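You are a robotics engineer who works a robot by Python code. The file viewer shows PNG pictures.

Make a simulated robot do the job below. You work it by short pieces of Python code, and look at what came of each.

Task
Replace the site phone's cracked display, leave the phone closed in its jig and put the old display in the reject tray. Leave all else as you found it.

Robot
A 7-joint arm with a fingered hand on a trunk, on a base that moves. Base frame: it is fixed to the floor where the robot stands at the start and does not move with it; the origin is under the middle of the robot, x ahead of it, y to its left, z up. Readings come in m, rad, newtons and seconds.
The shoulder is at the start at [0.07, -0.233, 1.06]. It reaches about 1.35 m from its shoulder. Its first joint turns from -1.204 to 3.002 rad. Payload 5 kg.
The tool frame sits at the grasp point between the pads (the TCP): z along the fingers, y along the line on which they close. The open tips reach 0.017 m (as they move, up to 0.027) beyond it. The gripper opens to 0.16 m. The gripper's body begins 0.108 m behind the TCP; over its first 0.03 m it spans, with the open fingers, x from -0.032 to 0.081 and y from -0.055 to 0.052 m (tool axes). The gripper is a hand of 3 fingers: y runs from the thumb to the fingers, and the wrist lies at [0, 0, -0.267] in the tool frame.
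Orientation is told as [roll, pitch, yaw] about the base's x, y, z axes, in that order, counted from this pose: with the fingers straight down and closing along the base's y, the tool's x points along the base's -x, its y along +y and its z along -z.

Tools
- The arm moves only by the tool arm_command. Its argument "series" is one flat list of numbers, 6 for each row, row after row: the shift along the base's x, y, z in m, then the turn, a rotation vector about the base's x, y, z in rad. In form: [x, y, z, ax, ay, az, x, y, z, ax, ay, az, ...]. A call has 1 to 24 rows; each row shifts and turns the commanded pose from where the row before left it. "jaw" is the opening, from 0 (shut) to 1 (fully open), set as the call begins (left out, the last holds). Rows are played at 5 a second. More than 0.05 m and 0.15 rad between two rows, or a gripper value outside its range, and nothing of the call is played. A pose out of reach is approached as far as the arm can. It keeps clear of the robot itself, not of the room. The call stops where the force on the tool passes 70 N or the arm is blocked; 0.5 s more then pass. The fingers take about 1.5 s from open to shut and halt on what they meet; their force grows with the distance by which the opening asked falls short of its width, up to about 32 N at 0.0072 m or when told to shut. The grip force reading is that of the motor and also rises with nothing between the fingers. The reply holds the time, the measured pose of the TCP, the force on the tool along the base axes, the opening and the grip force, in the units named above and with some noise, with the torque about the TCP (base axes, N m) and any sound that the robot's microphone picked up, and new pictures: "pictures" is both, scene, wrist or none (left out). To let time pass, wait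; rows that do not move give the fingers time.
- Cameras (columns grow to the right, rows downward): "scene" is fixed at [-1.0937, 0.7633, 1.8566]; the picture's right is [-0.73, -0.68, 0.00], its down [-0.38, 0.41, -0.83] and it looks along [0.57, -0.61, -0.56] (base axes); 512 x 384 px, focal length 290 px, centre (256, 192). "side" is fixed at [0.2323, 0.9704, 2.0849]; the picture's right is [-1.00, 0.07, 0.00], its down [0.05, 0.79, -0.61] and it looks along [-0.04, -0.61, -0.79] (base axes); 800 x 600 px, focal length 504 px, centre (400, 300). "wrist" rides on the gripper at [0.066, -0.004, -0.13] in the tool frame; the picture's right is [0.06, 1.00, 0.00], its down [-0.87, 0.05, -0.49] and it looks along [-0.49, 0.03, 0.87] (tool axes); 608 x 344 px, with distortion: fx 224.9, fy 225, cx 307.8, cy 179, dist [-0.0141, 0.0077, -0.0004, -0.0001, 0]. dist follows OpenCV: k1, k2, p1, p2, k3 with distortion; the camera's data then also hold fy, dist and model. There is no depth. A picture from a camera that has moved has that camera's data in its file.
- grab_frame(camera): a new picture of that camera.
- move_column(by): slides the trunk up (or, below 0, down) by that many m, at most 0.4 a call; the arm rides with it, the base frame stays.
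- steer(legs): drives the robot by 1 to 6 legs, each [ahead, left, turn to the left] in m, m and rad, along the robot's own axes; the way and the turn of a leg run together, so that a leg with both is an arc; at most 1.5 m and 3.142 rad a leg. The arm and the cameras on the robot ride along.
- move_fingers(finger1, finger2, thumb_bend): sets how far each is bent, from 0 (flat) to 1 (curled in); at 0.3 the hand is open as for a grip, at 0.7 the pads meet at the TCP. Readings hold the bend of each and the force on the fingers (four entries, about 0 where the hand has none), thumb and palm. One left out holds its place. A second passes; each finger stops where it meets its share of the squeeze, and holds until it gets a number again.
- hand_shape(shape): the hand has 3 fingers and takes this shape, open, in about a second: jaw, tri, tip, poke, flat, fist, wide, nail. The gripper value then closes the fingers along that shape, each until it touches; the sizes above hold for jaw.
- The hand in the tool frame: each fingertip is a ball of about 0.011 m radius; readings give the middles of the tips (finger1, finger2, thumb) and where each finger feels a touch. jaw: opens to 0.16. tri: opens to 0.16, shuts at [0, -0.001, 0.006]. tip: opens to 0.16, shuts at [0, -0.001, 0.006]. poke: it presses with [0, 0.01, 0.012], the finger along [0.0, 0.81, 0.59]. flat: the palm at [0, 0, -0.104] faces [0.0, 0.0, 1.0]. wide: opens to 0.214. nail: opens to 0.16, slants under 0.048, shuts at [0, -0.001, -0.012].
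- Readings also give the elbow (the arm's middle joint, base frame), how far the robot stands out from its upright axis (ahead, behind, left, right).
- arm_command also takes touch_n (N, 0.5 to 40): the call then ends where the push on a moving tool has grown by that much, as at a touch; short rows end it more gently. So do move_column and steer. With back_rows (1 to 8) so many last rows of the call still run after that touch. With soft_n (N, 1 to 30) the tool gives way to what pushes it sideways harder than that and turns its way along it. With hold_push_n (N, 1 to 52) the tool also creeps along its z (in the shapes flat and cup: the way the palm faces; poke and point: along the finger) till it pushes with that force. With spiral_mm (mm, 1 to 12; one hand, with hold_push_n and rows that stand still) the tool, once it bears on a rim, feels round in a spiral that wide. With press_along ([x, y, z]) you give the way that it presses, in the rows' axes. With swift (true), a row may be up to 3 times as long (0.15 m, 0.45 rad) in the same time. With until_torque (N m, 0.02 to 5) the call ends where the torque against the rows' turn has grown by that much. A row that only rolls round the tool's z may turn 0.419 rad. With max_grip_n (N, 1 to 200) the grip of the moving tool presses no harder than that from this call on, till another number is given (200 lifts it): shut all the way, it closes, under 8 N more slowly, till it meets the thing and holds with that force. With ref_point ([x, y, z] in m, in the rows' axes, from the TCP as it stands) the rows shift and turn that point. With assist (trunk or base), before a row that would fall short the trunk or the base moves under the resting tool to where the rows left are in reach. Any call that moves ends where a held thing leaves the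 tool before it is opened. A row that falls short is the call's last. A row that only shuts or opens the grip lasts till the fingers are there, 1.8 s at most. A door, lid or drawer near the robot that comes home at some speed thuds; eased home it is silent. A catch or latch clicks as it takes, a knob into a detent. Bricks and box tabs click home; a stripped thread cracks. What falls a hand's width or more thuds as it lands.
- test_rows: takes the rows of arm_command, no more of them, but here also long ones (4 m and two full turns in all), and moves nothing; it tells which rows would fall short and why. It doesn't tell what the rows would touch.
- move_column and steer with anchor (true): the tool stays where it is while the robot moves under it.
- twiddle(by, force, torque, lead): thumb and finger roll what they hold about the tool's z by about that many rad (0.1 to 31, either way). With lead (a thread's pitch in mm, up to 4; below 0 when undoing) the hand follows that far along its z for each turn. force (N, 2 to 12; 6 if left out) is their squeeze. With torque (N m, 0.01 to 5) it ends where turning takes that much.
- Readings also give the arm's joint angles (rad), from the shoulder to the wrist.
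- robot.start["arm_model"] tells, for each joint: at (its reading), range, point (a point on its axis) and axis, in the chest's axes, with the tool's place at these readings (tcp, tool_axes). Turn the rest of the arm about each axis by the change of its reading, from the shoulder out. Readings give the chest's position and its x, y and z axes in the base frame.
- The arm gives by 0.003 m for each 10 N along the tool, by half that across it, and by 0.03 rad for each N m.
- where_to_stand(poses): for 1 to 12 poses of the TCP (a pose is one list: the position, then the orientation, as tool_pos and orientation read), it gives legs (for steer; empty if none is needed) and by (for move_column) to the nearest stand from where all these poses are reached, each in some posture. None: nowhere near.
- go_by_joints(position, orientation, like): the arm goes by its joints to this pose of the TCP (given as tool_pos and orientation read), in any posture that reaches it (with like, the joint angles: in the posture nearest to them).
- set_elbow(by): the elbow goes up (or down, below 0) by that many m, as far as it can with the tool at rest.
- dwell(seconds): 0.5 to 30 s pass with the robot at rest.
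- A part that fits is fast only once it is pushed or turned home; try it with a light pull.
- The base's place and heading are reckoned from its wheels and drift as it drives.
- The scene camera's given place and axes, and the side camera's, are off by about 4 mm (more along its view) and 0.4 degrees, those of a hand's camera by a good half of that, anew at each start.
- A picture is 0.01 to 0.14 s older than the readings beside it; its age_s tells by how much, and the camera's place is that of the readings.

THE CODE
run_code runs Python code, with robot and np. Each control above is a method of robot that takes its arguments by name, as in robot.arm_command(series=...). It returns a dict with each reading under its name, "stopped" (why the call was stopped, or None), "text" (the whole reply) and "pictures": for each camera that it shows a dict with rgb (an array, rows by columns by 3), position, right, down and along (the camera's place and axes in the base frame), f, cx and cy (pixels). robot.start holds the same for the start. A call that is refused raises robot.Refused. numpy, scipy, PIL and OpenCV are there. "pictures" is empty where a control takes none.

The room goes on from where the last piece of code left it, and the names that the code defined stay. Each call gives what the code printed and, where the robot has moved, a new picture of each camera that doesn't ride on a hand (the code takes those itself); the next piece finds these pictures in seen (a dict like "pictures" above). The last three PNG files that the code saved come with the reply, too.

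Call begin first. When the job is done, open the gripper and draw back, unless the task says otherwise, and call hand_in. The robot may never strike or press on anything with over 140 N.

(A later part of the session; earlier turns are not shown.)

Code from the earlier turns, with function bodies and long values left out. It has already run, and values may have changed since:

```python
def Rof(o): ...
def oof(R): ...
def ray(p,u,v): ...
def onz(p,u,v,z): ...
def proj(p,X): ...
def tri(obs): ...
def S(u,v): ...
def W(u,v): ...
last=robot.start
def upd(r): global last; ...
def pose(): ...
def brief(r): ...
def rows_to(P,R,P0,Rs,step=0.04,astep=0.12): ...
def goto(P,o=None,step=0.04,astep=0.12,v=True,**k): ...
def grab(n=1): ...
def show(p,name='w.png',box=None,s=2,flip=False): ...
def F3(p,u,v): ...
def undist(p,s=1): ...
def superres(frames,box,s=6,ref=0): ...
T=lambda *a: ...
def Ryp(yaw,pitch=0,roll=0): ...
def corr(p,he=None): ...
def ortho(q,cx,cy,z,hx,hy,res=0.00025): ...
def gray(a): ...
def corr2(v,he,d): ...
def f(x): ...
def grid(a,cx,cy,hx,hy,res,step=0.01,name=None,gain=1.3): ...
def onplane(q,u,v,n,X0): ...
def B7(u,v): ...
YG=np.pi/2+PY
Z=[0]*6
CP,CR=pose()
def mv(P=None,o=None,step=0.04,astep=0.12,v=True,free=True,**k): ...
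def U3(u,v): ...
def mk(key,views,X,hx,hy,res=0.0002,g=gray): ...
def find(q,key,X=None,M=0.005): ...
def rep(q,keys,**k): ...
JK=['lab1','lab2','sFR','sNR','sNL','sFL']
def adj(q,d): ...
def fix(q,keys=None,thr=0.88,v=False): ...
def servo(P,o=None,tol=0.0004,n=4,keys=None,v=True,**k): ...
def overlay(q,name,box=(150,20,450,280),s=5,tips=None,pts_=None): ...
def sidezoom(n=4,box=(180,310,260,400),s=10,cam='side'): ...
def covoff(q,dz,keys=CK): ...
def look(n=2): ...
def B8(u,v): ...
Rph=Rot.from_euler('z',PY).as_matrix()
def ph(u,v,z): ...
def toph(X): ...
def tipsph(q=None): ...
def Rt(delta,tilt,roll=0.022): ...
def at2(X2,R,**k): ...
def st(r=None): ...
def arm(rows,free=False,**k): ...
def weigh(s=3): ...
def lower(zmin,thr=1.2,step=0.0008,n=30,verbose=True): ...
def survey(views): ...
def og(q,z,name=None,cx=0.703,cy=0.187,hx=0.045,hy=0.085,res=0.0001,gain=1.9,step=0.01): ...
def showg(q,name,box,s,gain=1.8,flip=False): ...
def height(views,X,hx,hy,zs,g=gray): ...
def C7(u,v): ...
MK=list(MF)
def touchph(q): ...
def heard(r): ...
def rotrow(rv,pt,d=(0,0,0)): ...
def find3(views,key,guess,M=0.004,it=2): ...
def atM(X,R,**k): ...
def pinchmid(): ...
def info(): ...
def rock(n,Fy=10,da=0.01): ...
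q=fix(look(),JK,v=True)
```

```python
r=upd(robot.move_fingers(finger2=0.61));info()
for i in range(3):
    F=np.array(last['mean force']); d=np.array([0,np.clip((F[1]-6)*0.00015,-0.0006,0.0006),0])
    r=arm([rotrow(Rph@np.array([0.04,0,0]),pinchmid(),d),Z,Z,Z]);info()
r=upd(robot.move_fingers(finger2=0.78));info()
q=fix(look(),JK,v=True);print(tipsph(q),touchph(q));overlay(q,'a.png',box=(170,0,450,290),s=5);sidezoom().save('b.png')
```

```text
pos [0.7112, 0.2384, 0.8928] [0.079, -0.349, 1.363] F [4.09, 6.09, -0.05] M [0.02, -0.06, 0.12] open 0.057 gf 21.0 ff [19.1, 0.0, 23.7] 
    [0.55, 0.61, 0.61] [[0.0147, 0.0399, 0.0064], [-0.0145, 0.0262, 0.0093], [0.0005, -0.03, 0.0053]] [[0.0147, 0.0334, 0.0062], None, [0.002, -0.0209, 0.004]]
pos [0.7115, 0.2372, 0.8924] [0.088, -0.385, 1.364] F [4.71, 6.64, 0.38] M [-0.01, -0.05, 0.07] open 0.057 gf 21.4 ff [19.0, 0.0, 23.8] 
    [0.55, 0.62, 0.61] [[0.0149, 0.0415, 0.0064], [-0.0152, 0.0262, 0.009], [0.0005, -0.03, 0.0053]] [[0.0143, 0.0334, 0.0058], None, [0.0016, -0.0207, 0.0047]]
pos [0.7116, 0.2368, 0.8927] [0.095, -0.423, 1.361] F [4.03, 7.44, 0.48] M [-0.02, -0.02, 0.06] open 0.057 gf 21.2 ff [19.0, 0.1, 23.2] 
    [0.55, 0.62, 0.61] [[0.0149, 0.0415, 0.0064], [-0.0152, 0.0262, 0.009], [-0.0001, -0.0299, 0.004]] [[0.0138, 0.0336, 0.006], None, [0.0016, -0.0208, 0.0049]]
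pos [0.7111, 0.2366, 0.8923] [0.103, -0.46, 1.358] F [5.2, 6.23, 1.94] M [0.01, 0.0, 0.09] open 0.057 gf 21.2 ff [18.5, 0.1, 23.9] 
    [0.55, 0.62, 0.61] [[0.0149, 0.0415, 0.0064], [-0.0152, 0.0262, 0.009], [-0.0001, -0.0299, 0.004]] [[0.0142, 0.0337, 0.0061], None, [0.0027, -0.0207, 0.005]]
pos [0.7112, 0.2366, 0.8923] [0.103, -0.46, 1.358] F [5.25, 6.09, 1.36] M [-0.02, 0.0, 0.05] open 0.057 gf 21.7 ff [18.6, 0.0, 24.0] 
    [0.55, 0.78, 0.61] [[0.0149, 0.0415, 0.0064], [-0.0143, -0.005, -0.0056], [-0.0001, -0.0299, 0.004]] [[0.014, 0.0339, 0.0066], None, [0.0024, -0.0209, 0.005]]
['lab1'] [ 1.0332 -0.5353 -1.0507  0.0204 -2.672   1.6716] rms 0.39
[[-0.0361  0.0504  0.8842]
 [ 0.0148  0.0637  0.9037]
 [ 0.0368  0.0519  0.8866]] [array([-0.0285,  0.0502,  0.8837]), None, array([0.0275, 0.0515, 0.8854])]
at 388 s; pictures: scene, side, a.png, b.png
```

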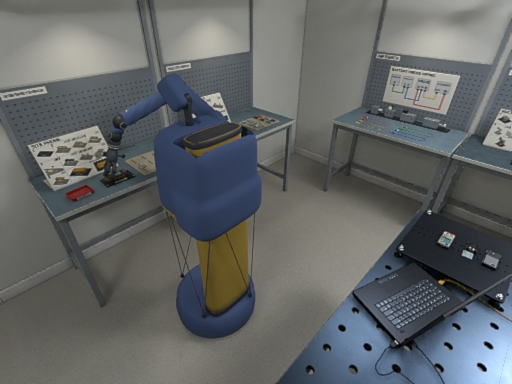

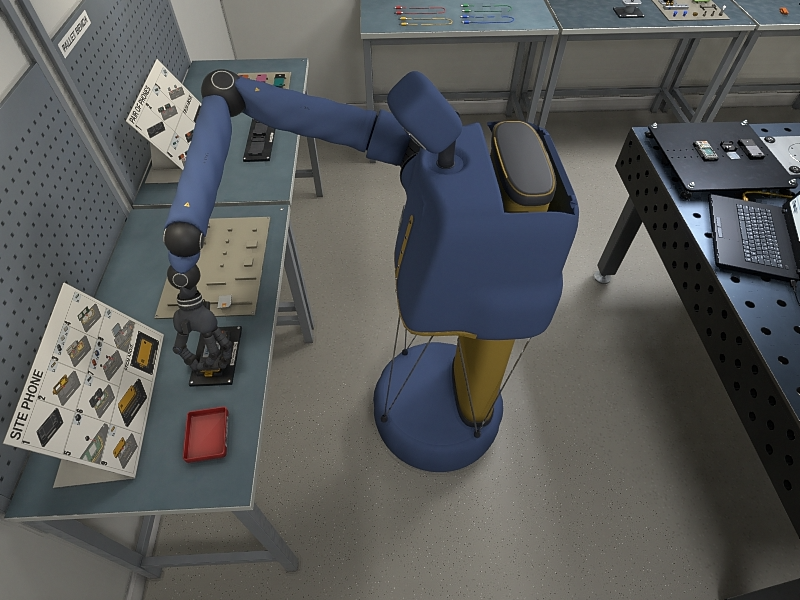

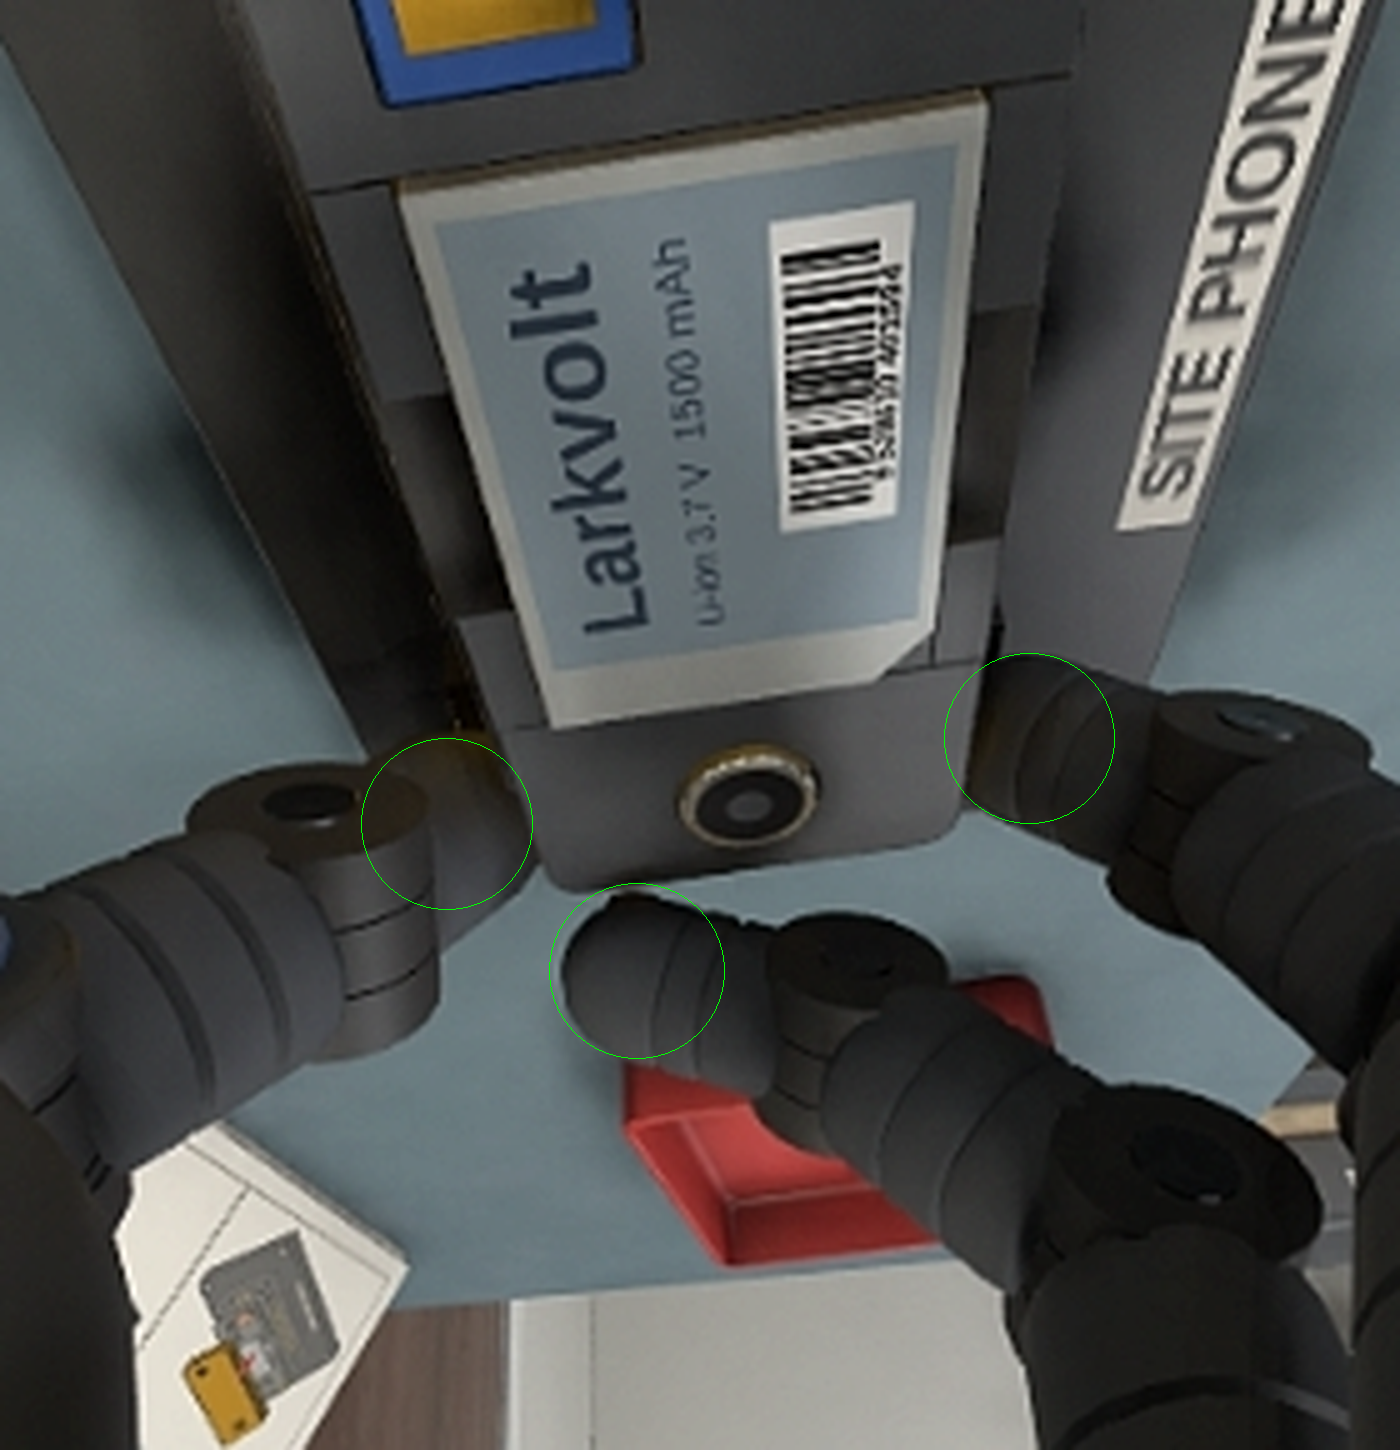

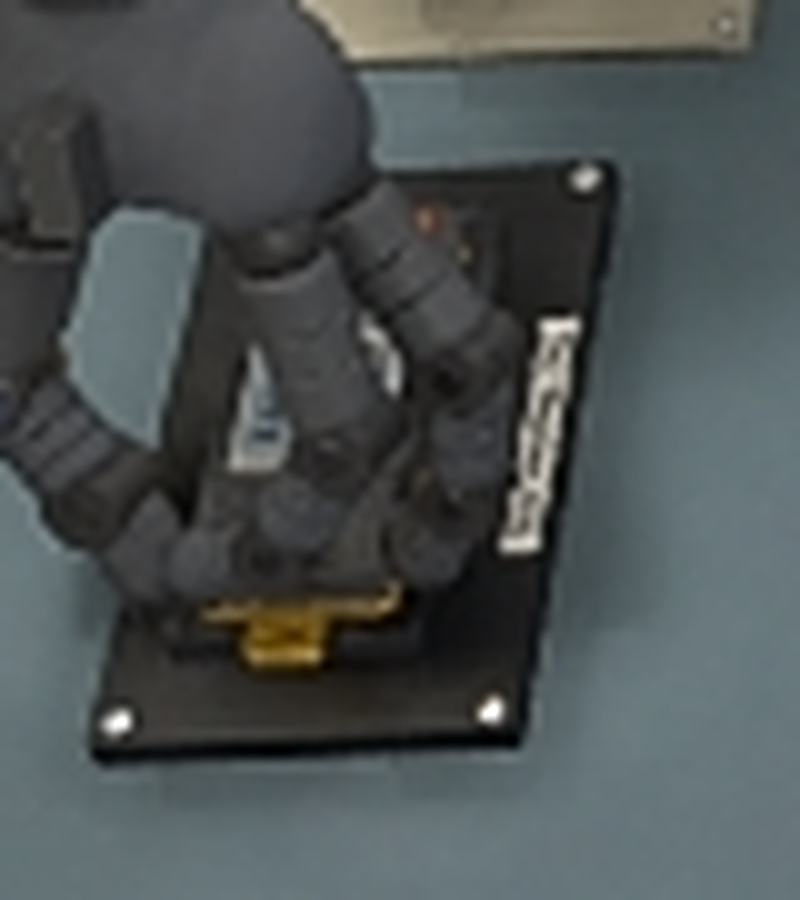

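```python
def rock(n,Fy=10,da=0.01,stopf2=None):
    for i in range(n):
        F=np.array(last.get('mean force',last['contact_force']))
        d=np.array([0,np.clip((F[1]-Fy)*0.00015,-0.0006,0.0006),0])
        r=arm([rotrow(Rph@np.array([-da,0,0]),pinchmid(),d),Z,Z,Z]);info()
        if heard(r) or r['stopped'] or min(r['finger forces'][0],r['finger forces'][4])<5: break
        if stopf2 and r['finger forces'][1]>stopf2: break
rock(3,Fy=7,da=0.04)
r=upd(robot.move_fingers(finger2=0.715));info()
rock(6,Fy=9,da=0.02,stopf2=3)
q=fix(look(),JK,v=True);print(tipsph(q),touchph(q));overlay(q,'a.png',box=(170,0,450,290),s=5);sidezoom().save('b.png')
```

```text
pos [0.7112, 0.2367, 0.8924] [0.095, -0.429, 1.362] F [5.15, 6.31, 0.37] M [0.02, -0.02, 0.04] open 0.057 gf 21.1 ff [18.9, 0.0, 23.5] 
    [0.55, 0.78, 0.61] [[0.0149, 0.0415, 0.0064], [-0.0154, -0.0057, -0.0054], [-0.0001, -0.0299, 0.004]] [[0.0142, 0.0336, 0.0065], None, [0.0021, -0.0212, 0.0048]]
pos [0.7114, 0.2371, 0.892] [0.095, -0.39, 1.361] F [4.45, 5.14, 0.73] M [0.02, -0.05, 0.05] open 0.057 gf 21.1 ff [19.2, 0.0, 23.4] 
    [0.55, 0.78, 0.61] [[0.0149, 0.0415, 0.0064], [-0.0154, -0.0057, -0.0054], [-0.0001, -0.0299, 0.004]] [[0.0139, 0.0334, 0.0059], None, [0.0021, -0.0207, 0.0053]]
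pos [0.7117, 0.2383, 0.8914] [0.076, -0.351, 1.368] F [5.18, 5.59, 0.31] M [0.02, -0.05, 0.04] open 0.057 gf 21.1 ff [18.8, 0.0, 23.9] 
    [0.55, 0.78, 0.61] [[0.0149, 0.0415, 0.0064], [-0.0154, -0.0057, -0.0054], [-0.0001, -0.0299, 0.004]] [[0.0144, 0.0342, 0.0055], None, [0.0014, -0.0213, 0.0052]]
pos [0.7117, 0.2383, 0.8914] [0.076, -0.351, 1.368] F [5.31, 5.22, 0.35] M [0.05, -0.07, 0.04] open 0.057 gf 21.4 ff [18.8, 0.0, 23.9] 
    [0.55, 0.71, 0.61] [[0.0149, 0.0415, 0.0064], [-0.0152, 0.0086, 0.0052], [-0.0001, -0.0299, 0.004]] [[0.0141, 0.034, 0.006], None, [0.0021, -0.0217, 0.0055]]
pos [0.7117, 0.2382, 0.8912] [0.078, -0.328, 1.369] F [6.02, 6.42, 0.68] M [0.08, -0.09, 0.04] open 0.057 gf 21.9 ff [18.5, 0.3, 24.5] 
    [0.55, 0.71, 0.61] [[0.0149, 0.0415, 0.0064], [-0.0152, 0.0086, 0.0052], [-0.0001, -0.0299, 0.004]] [[0.0138, 0.034, 0.006], None, [0.002, -0.0217, 0.0052]]
pos [0.7116, 0.2382, 0.8911] [0.07, -0.312, 1.369] F [6.31, 8.45, 0.62] M [0.08, -0.05, 0.04] open 0.057 gf 21.7 ff [18.2, 1.6, 24.6] 
    [0.55, 0.71, 0.61] [[0.0149, 0.0415, 0.0064], [-0.0152, 0.0086, 0.0052], [-0.0001, -0.0299, 0.004]] [[0.0141, 0.033, 0.0059], [-0.0096, 0.0055, 0.0171], [0.0019, -0.0209, 0.0055]]
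pos [0.7116, 0.2384, 0.8909] [0.065, -0.293, 1.373] F [5.82, 7.83, 0.93] M [0.13, -0.03, 0.04] open 0.057 gf 22.4 ff [18.3, 2.8, 24.7] 
    [0.55, 0.71, 0.61] [[0.0149, 0.0415, 0.0064], [-0.0152, 0.0086, 0.0052], [-0.0001, -0.0299, 0.004]] [[0.0139, 0.0343, 0.0054], [-0.0092, 0.0054, 0.0173], [0.0026, -0.0219, 0.0051]]
pos [0.7116, 0.2384, 0.8911] [0.065, -0.27, 1.369] F [5.86, 9.62, -0.07] M [0.16, -0.05, 0.05] open 0.057 gf 23.3 ff [18.0, 3.9, 24.4] 
    [0.55, 0.71, 0.61] [[0.0149, 0.0415, 0.0064], [-0.0152, 0.0086, 0.0052], [0.0005, -0.0297, 0.0045]] [[0.0141, 0.0335, 0.0056], [-0.0083, 0.0043, 0.0171], [0.0017, -0.0207, 0.005]]
['lab1'] [ 0.3498  0.3426  0.0411  0.3196 -0.2665 -0.4668] rms 0.15
[[-0.0363  0.0501  0.8842]
 [ 0.0014  0.0728  0.8913]
 [ 0.0363  0.0514  0.8854]] [array([-0.0283,  0.0493,  0.8847]), array([0.0042, 0.0688, 0.8778]), array([0.0273, 0.0519, 0.8852])]
at 395 s; pictures: scene, side, a.png, b.png
```

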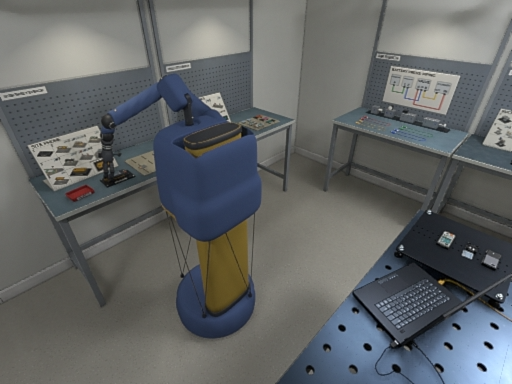

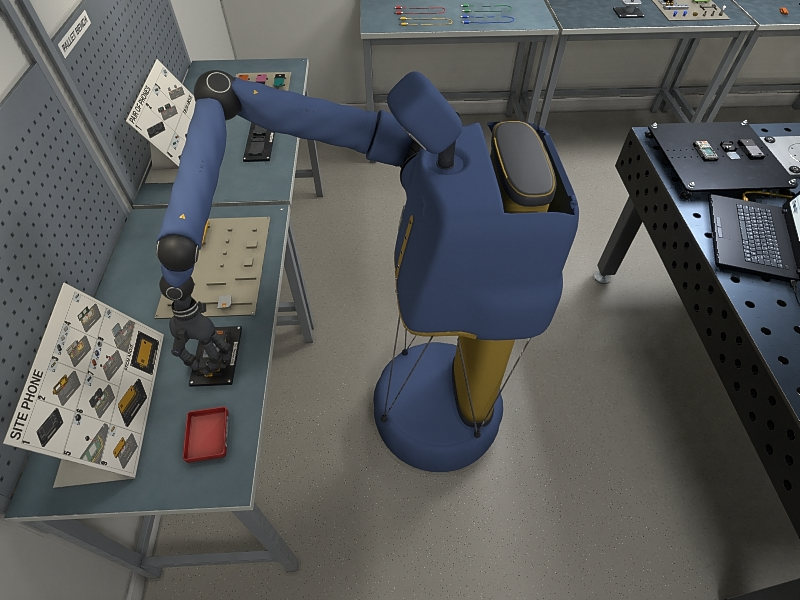

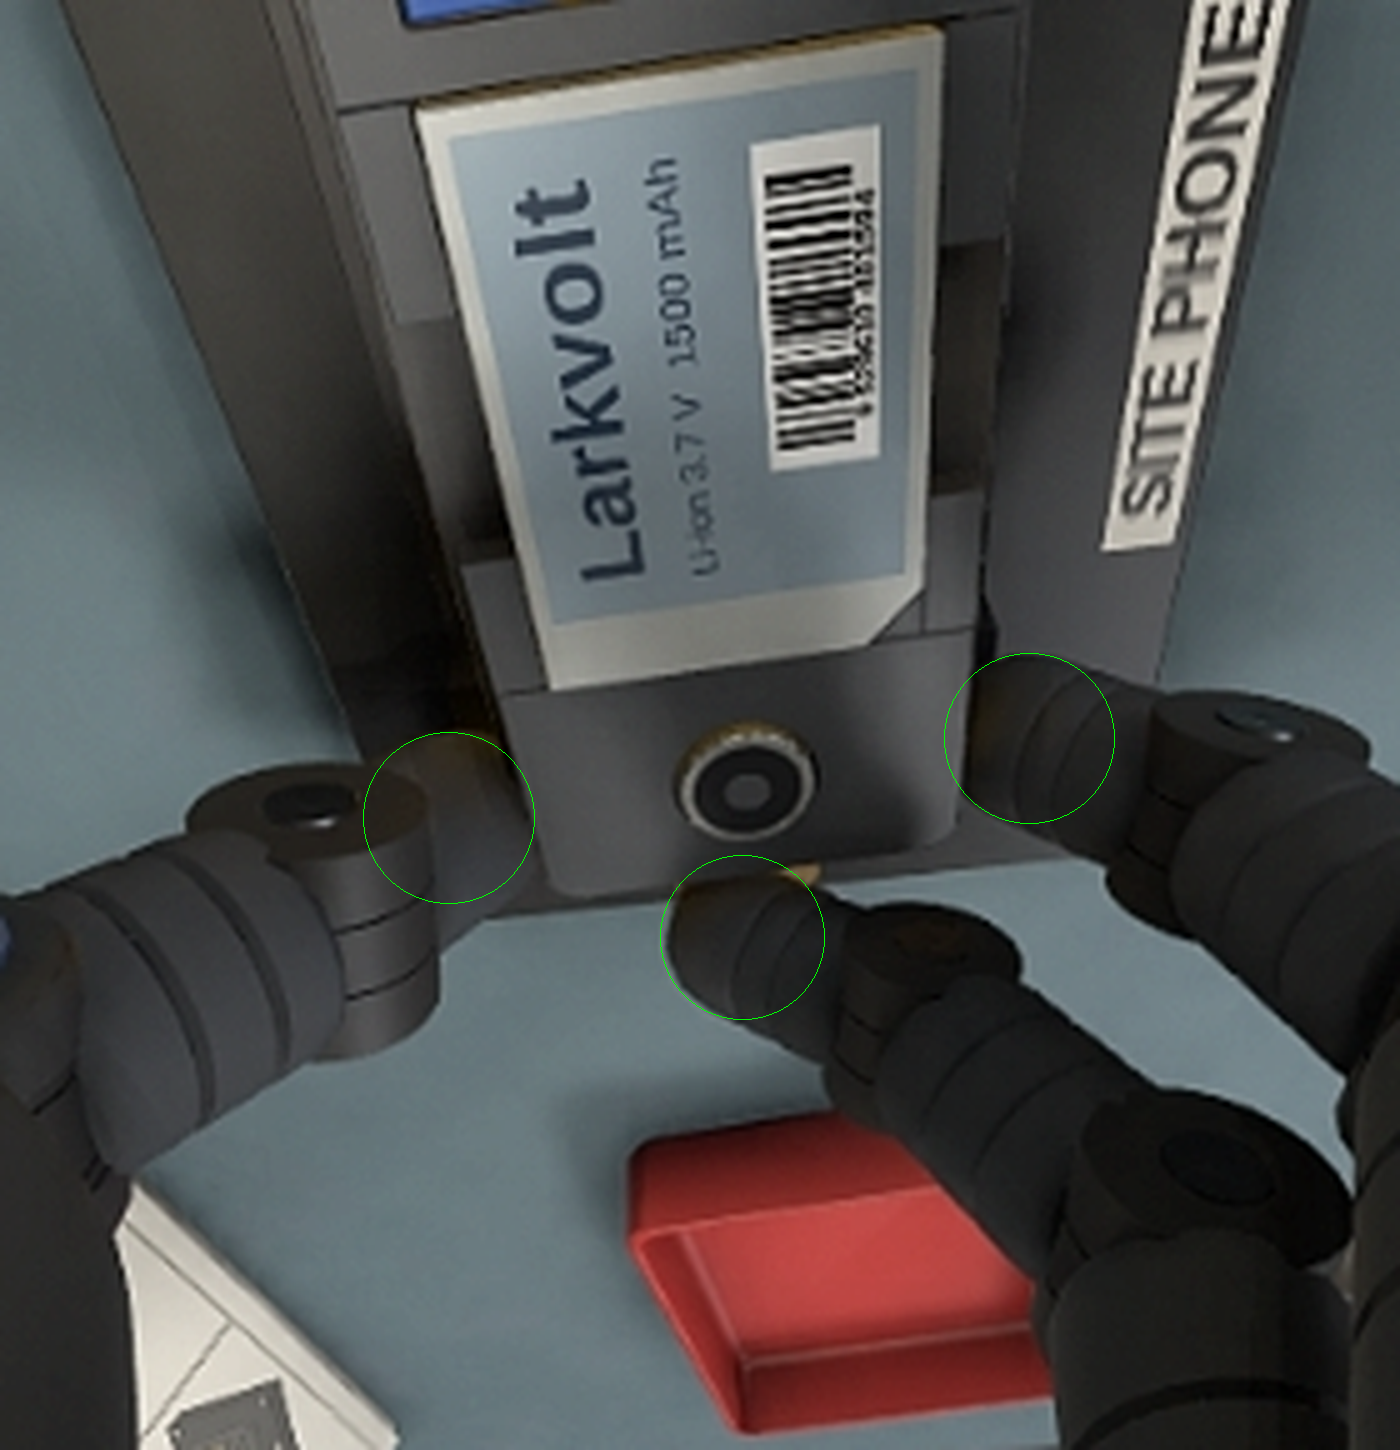

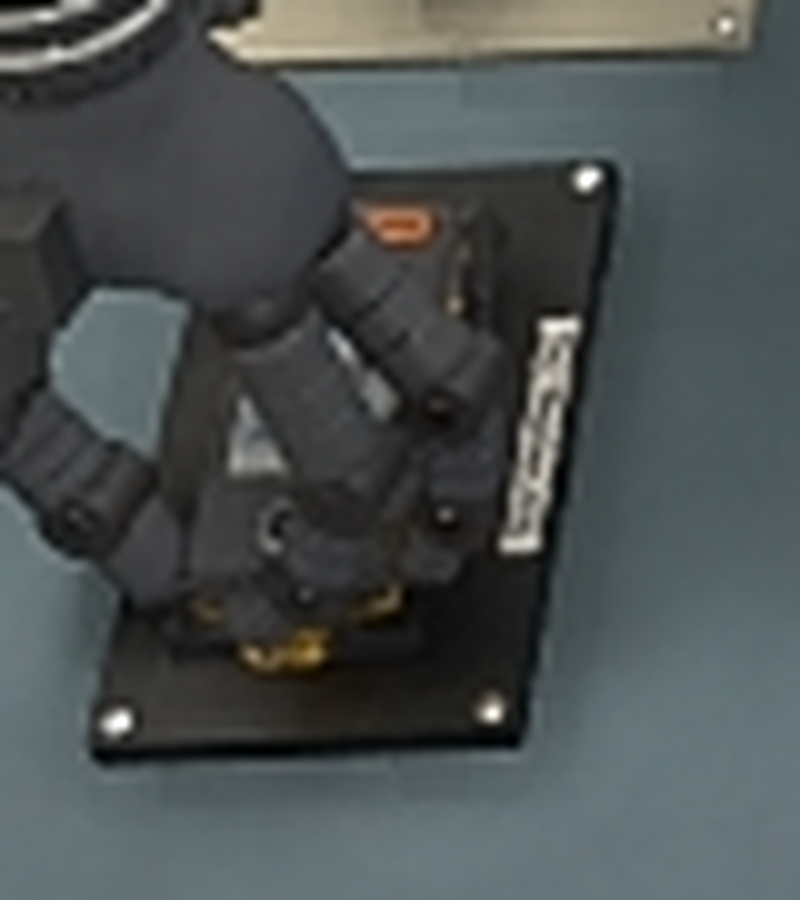

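```python
rock(8,Fy=10,da=0.018,stopf2=14)
q=fix(look(),JK,v=True);print(tipsph(q),touchph(q));overlay(q,'a.png',box=(170,0,450,290),s=5);sidezoom().save('b.png')
```

```text
pos [0.7115, 0.2386, 0.891] [0.06, -0.255, 1.372] F [6.38, 9.07, 0.46] M [0.21, -0.1, 0.09] open 0.057 gf 23.6 ff [17.6, 5.3, 24.8] 
    [0.55, 0.71, 0.61] [[0.0149, 0.0415, 0.0064], [-0.0152, 0.0086, 0.0052], [0.0005, -0.0297, 0.0045]] [[0.0136, 0.0326, 0.0059], [-0.0087, 0.0053, 0.0165], [0.002, -0.0209, 0.0051]]
pos [0.7114, 0.2392, 0.8918] [0.056, -0.241, 1.376] F [6.26, 8.75, 0.64] M [0.19, -0.02, 0.05] open 0.057 gf 23.7 ff [18.0, 5.4, 24.7] 
    [0.55, 0.71, 0.61] [[0.0149, 0.0415, 0.0064], [-0.0152, 0.0086, 0.0052], [0.0005, -0.0297, 0.0045]] [[0.0136, 0.0336, 0.0061], [-0.009, 0.0048, 0.0161], [0.0017, -0.0211, 0.005]]
pos [0.7114, 0.2393, 0.8917] [0.053, -0.221, 1.372] F [5.84, 8.84, 0.67] M [0.19, -0.03, 0.08] open 0.057 gf 24.0 ff [17.3, 6.6, 24.4] 
    [0.55, 0.71, 0.61] [[0.0149, 0.0415, 0.0064], [-0.0152, 0.0086, 0.0052], [0.0005, -0.0297, 0.0045]] [[0.0136, 0.033, 0.0061], [-0.0089, 0.0053, 0.0166], [0.0025, -0.0217, 0.005]]
>>> heard: pop
pos [0.7102, 0.2378, 0.8918] [0.056, -0.201, 1.373] F [3.67, 5.53, 1.47] M [0.07, -0.07, 0.09] open 0.057 gf 22.1 ff [19.8, 0.1, 25.4]  heard: pop
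    [0.55, 0.7, 0.61] [[0.0149, 0.0415, 0.0064], [-0.0151, 0.0091, 0.0068], [0.0002, -0.029, 0.0041]] [[0.0145, 0.0337, 0.0061], None, [0.0019, -0.0212, 0.0059]]
['lab1'] [ 0.9965 -0.0395 -0.3085  0.1873 -1.4464  0.6404] rms 0.27
[[-0.0371  0.0489  0.884 ]
 [ 0.      0.0724  0.8881]
 [ 0.0349  0.0507  0.8856]] [array([-0.0294,  0.0479,  0.884 ]), None, array([0.0269, 0.0508, 0.8839])]
at 399 s; pictures: scene, side, a.png, b.png
```

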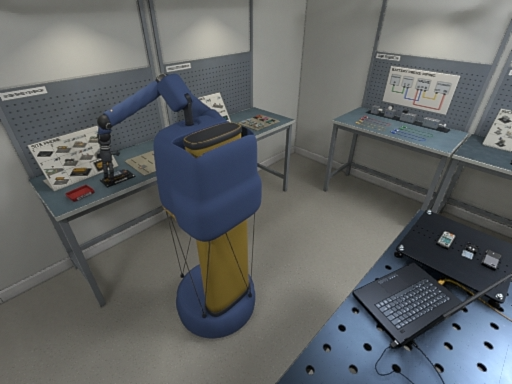

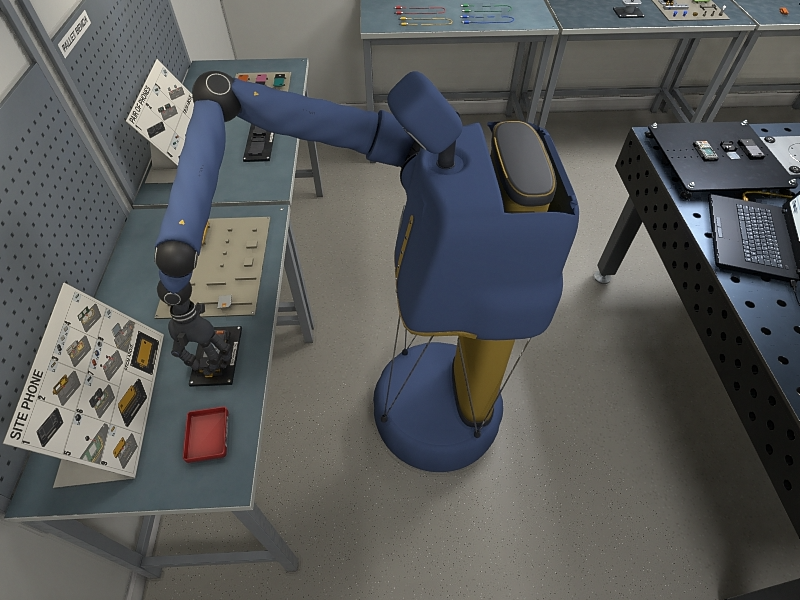

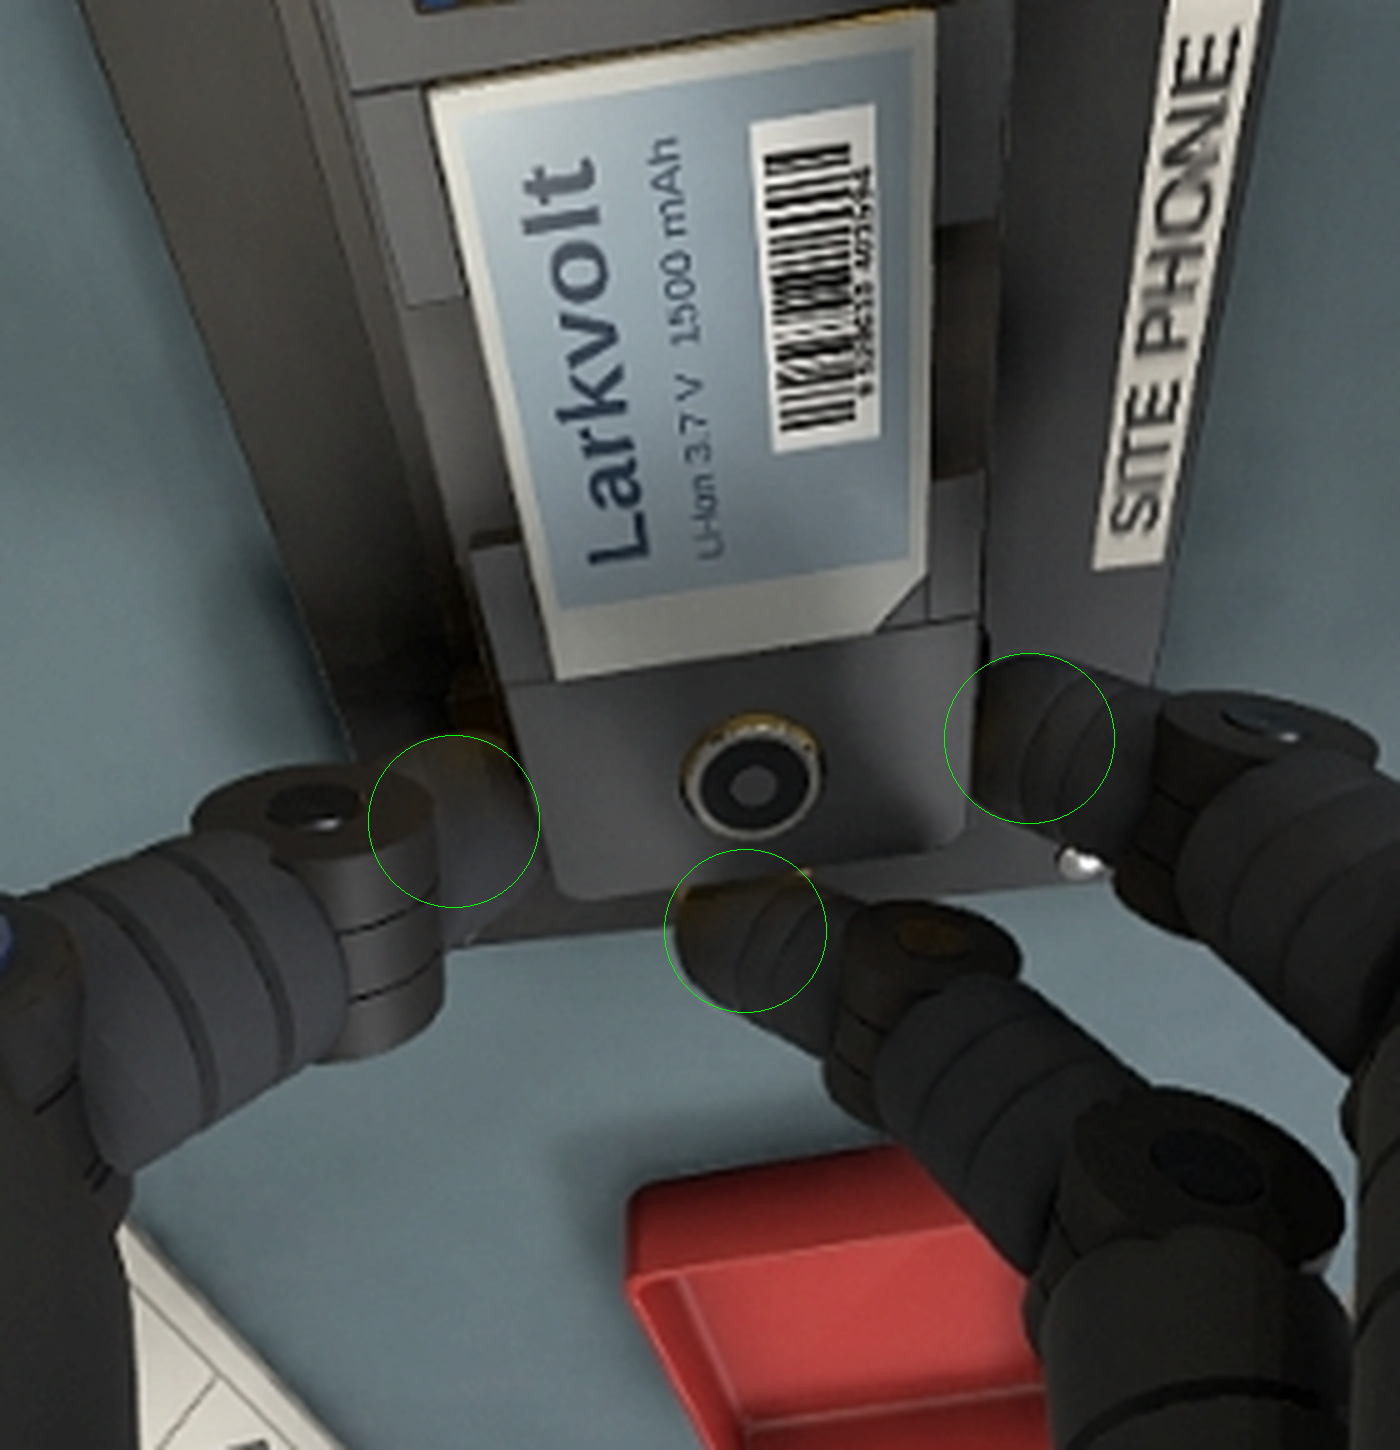

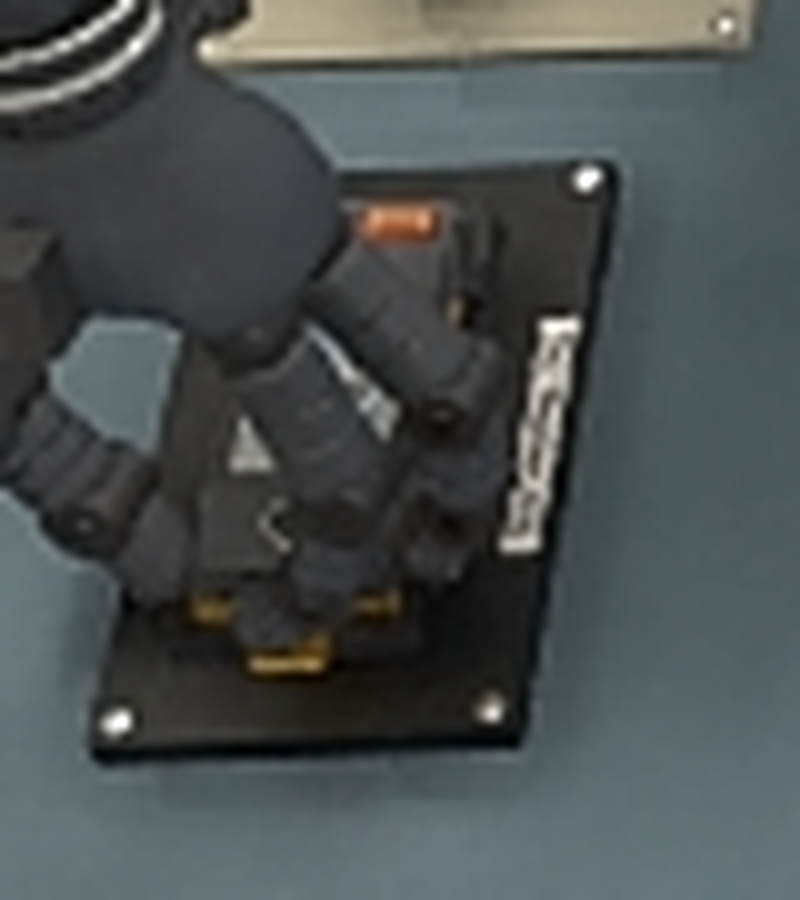

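```python
for i in range(5):
    F=np.array(last['mean force'])
    if np.abs(F[:2]).max()<0.9: break
    r=arm([[np.clip(F[0]*0.0003,-0.001,0.001),np.clip(F[1]*0.0003,-0.001,0.001),0,0,0,0],Z,Z,Z]);st()
q=fix(look(),JK,v=True);print(tipsph(q))
r=upd(robot.move_fingers(finger2=0.74));st()
r=upd(robot.move_fingers(finger1=0.51,thumb_bend=0.55));st()
mv(CP+[0,0,0.03],step=0.01,free=False,v=False);st()
mv([0.7036,0.1826,0.925],[0,0,YG],jaw=0.45,v=False)
q=fix(look(),JK,v=True);rep(q,MK);showg(q,'a.png',(170,0,450,290),5);sidezoom().save('b.png')
```

```text
pos [0.7115, 0.238, 0.8921] [0.055, -0.2, 1.372] F [1.85, 3.35, 1.51] M [0.02, -0.05, 0.04] open 0.057 gf 22.7 ff [20.4, 0.4, 24.4] 
pos [0.7117, 0.2384, 0.8919] [0.054, -0.199, 1.374] F [1.61, 0.45, 2.92] M [0.0, -0.1, 0.02] open 0.057 gf 22.4 ff [20.6, 0.2, 24.5] 
pos [0.7117, 0.2384, 0.8919] [0.054, -0.199, 1.374] F [1.44, 0.07, 2.68] M [0.01, -0.11, 0.04] open 0.057 gf 22.7 ff [20.6, 0.2, 24.5] 
pos [0.712, 0.2383, 0.8921] [0.054, -0.2, 1.373] F [0.77, 0.82, 0.59] M [0.01, -0.03, 0.0] open 0.057 gf 21.5 ff [20.8, 0.0, 22.5] 
['lab1'] [ 0.8905  0.3759 -0.1028  0.4519 -0.9405 -0.2667] rms 0.25
[[-0.0373  0.0493  0.8847]
 [ 0.0012  0.073   0.8875]
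 [ 0.0347  0.0518  0.8849]]
pos [0.7131, 0.2383, 0.8916] [0.056, -0.2, 1.373] F [0.56, 0.46, 0.34] M [0.01, -0.05, 0.08] open 0.057 gf 21.5 ff [20.9, 0.0, 22.5] 
pos [0.7129, 0.2382, 0.8914] [0.057, -0.201, 1.372] F [0.01, 0.24, 0.24] M [0.01, -0.01, 0.0] open 0.0781 gf 0.1 ff [0.0, 0.0, 0.1] 
pos [0.7114, 0.2377, 0.9217] [0.057, -0.201, 1.372] F [0.0, 0.0, 0.3] M [0.01, 0.0, 0.02] open 0.0778 gf 0.1 ff [0.0, 0.0, 0.0] 
['lab2', 'sNR', 'sNL', 'sFL'] [ 1.0293 -0.6673 -0.6442 -2.1644 -1.1037  0.0888] rms 0.32
bat(-0.2,-1.0|0.93) bar(-0.4,-0.9|0.83) spk(0.2,0.1|0.94) sim(-0.6,-1.3|0.98) vib(-0.9,-1.3|0.89)
at 407 s; pictures: scene, side, a.png, b.png
```

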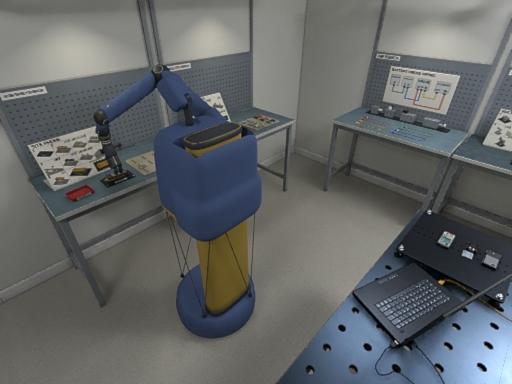

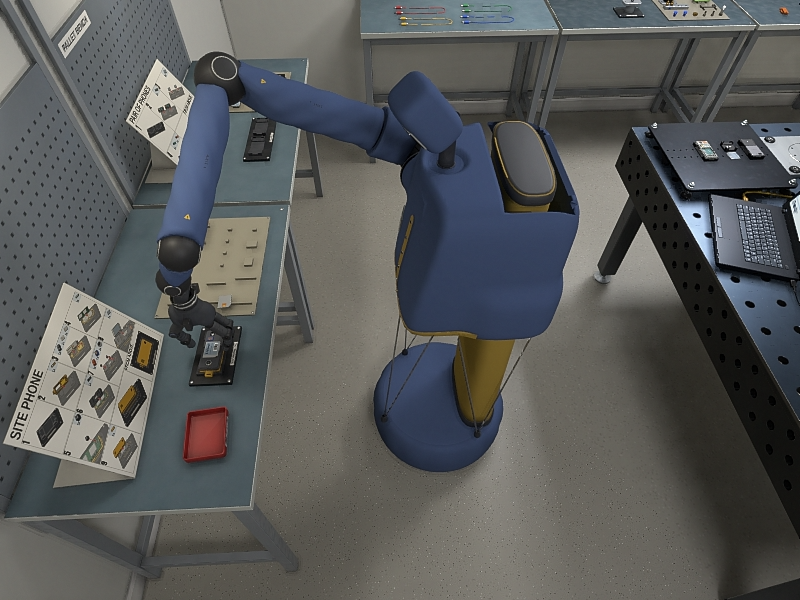

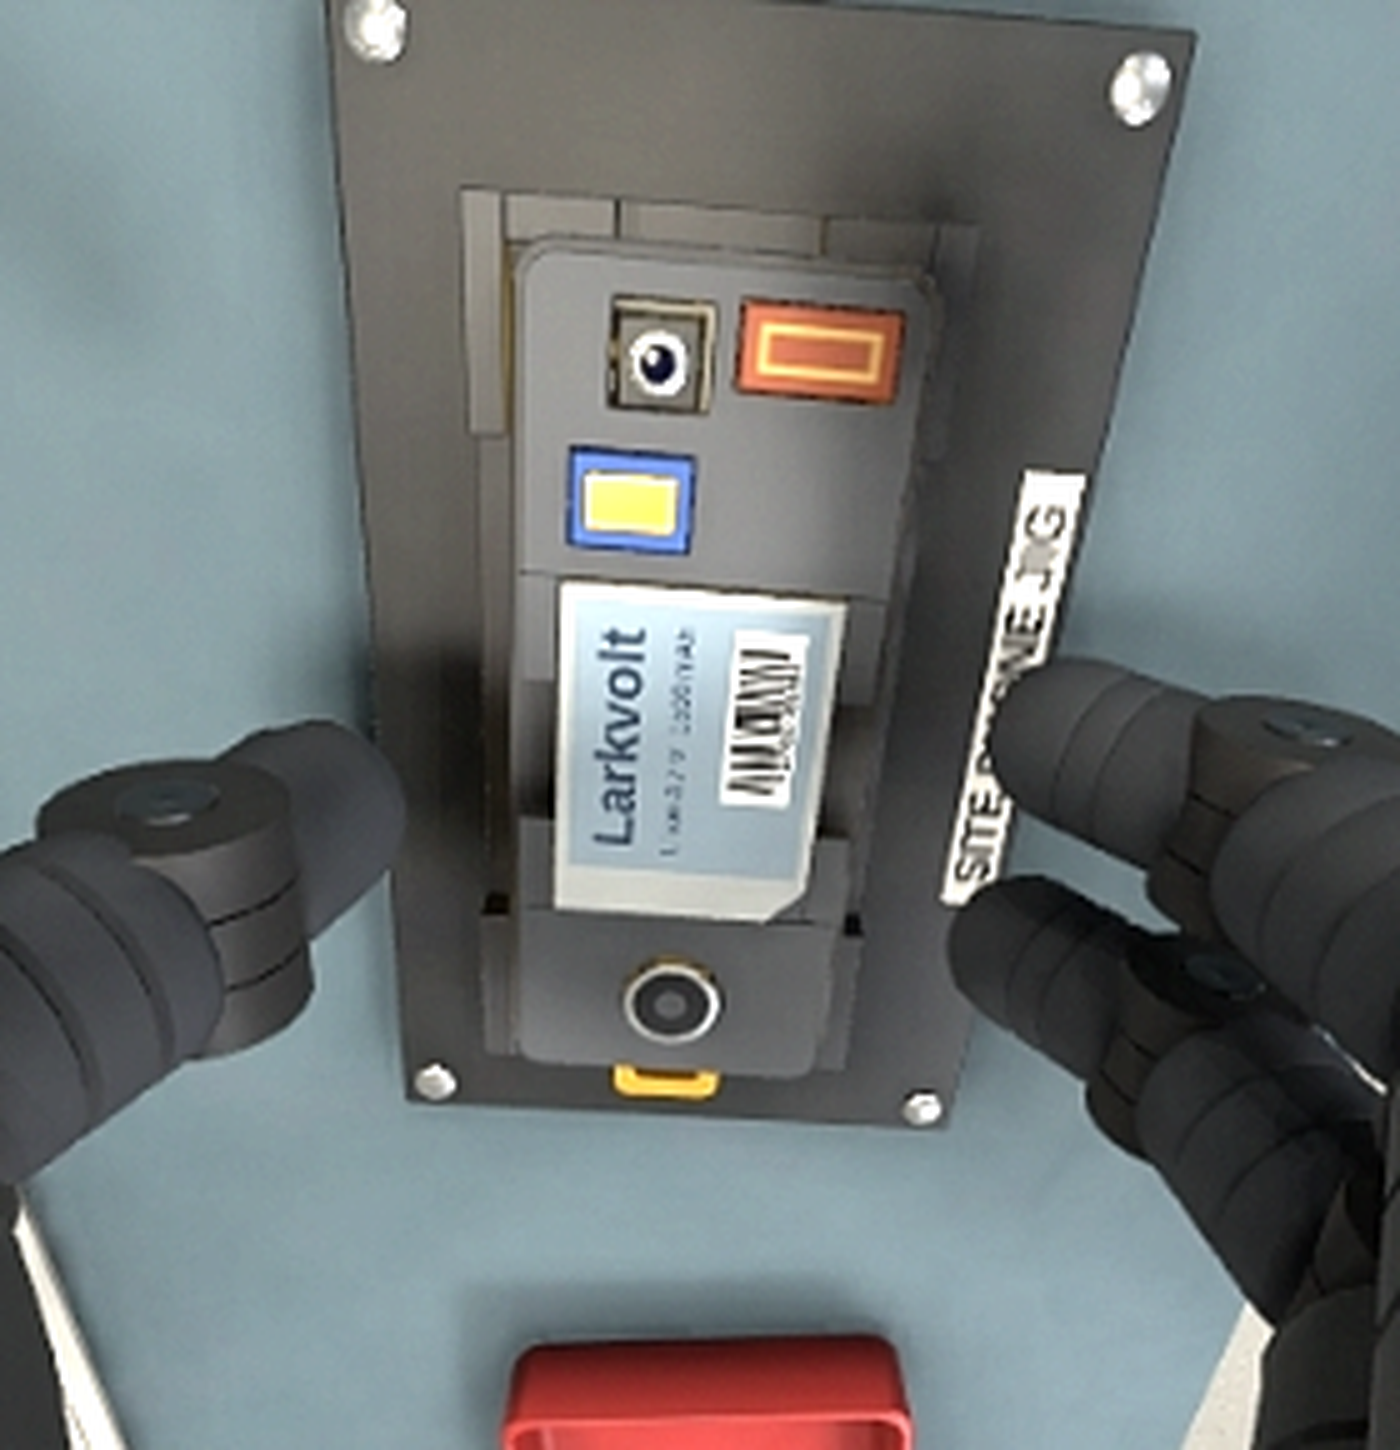

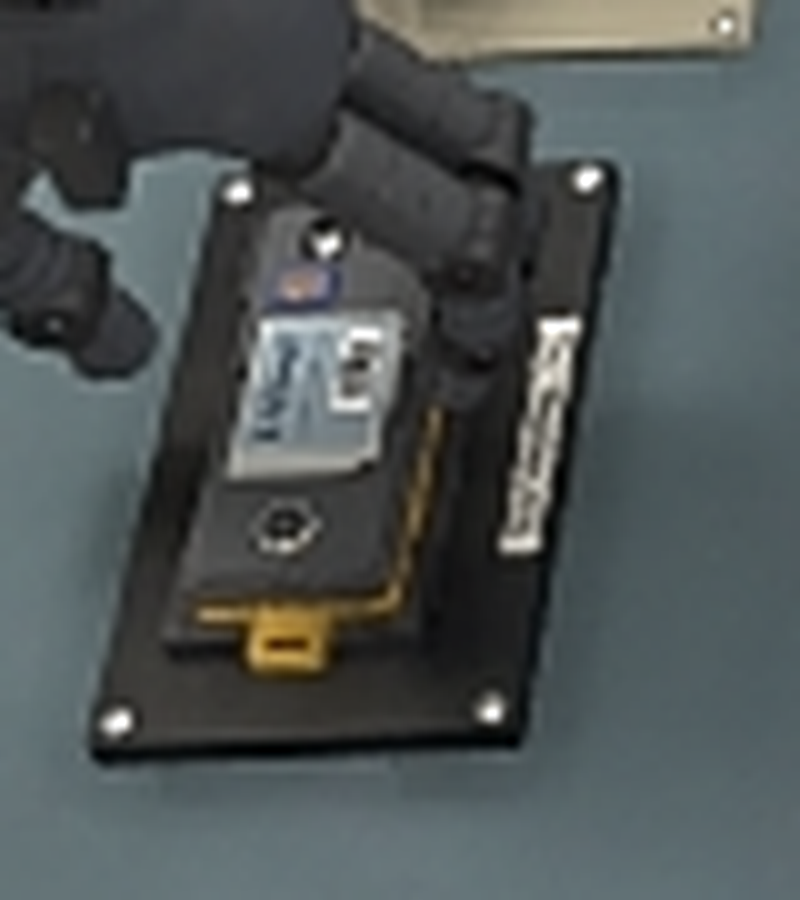

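```python
mv([0.7033,0.1815,0.8875],[0,0,YG-0.008],step=0.015,v=False)
w0_=weigh(2);print('tare',w0_)
r=arm([Z]*10,jaw=0.0,max_grip_n=9);info()
qmf=fix(look(),JK,v=True);print(qmf['tp'],CP);rep(qmf,MK)
for i in range(4):
    r=arm([[0,0,0.0015,0,0,0],Z,Z,Z]);st()
print('weight',weigh()-w0_)
sidezoom().save('b.png')
q=fix(look(),JK,v=True);overlay(q,'a.png',box=(150,0,450,280))
```

```text
tare [-0.01 -0.21  0.02]
pos [0.7021, 0.1821, 0.8865] [0.0, 0.003, 1.546] F [0.06, 0.3, 0.07] M [0.03, 0.0, 0.02] open 0.0513 gf 8.7 ff [4.0, 4.1, 8.2] 
    [0.57, 0.57, 0.57] [[0.0153, 0.0365, 0.0059], [-0.0154, 0.0369, 0.0057], [0.0002, -0.0368, 0.005]] [[0.0147, 0.0278, 0.0058], [-0.0154, 0.028, 0.0059], [-0.0007, -0.0281, 0.0044]]
['sNR', 'sNL', 'sFL'] [ 1.1047  0.4706  0.1536  1.7005 -1.4194 -0.6611] rms 0.15
[0.7024 0.1813 0.8863] [0.7032 0.1815 0.8875]
bat(-1.2,-1.4|0.88) bar(-1.3,-1.5|0.79) spk(-1.3,-0.0|0.91) sim(-1.2,-1.8|0.97) vib(-1.2,-2.0|0.82)
pos [0.703, 0.1814, 0.8884] [0.0, 0.003, 1.546] F [0.36, 0.14, -0.48] M [0.02, -0.02, -0.01] open 0.0513 gf 8.4 ff [4.0, 3.9, 8.0] 
pos [0.7038, 0.1818, 0.8907] [0.0, 0.003, 1.546] F [-0.05, -0.08, -0.81] M [0.02, -0.05, 0.02] open 0.0513 gf 9.1 ff [4.0, 3.9, 7.9] 
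pos [0.7033, 0.1811, 0.8907] [0.0, 0.003, 1.546] F [-0.02, -0.13, -0.5] M [0.02, -0.02, 0.03] open 0.0513 gf 8.8 ff [4.0, 4.0, 7.9] 
pos [0.7016, 0.1816, 0.8929] [0.0, 0.003, 1.546] F [0.0, -0.09, -0.58] M [0.02, -0.02, 0.0] open 0.0513 gf 8.6 ff [4.0, 4.1, 8.0] 
weight [ 0.03  0.17 -0.75]
['sNR', 'sNL', 'sFL'] [ 1.363  -0.3725 -0.0864  0.2977 -0.9616 -0.7584] rms 0.37
at 420 s; pictures: scene, side, b.png, a.png
```

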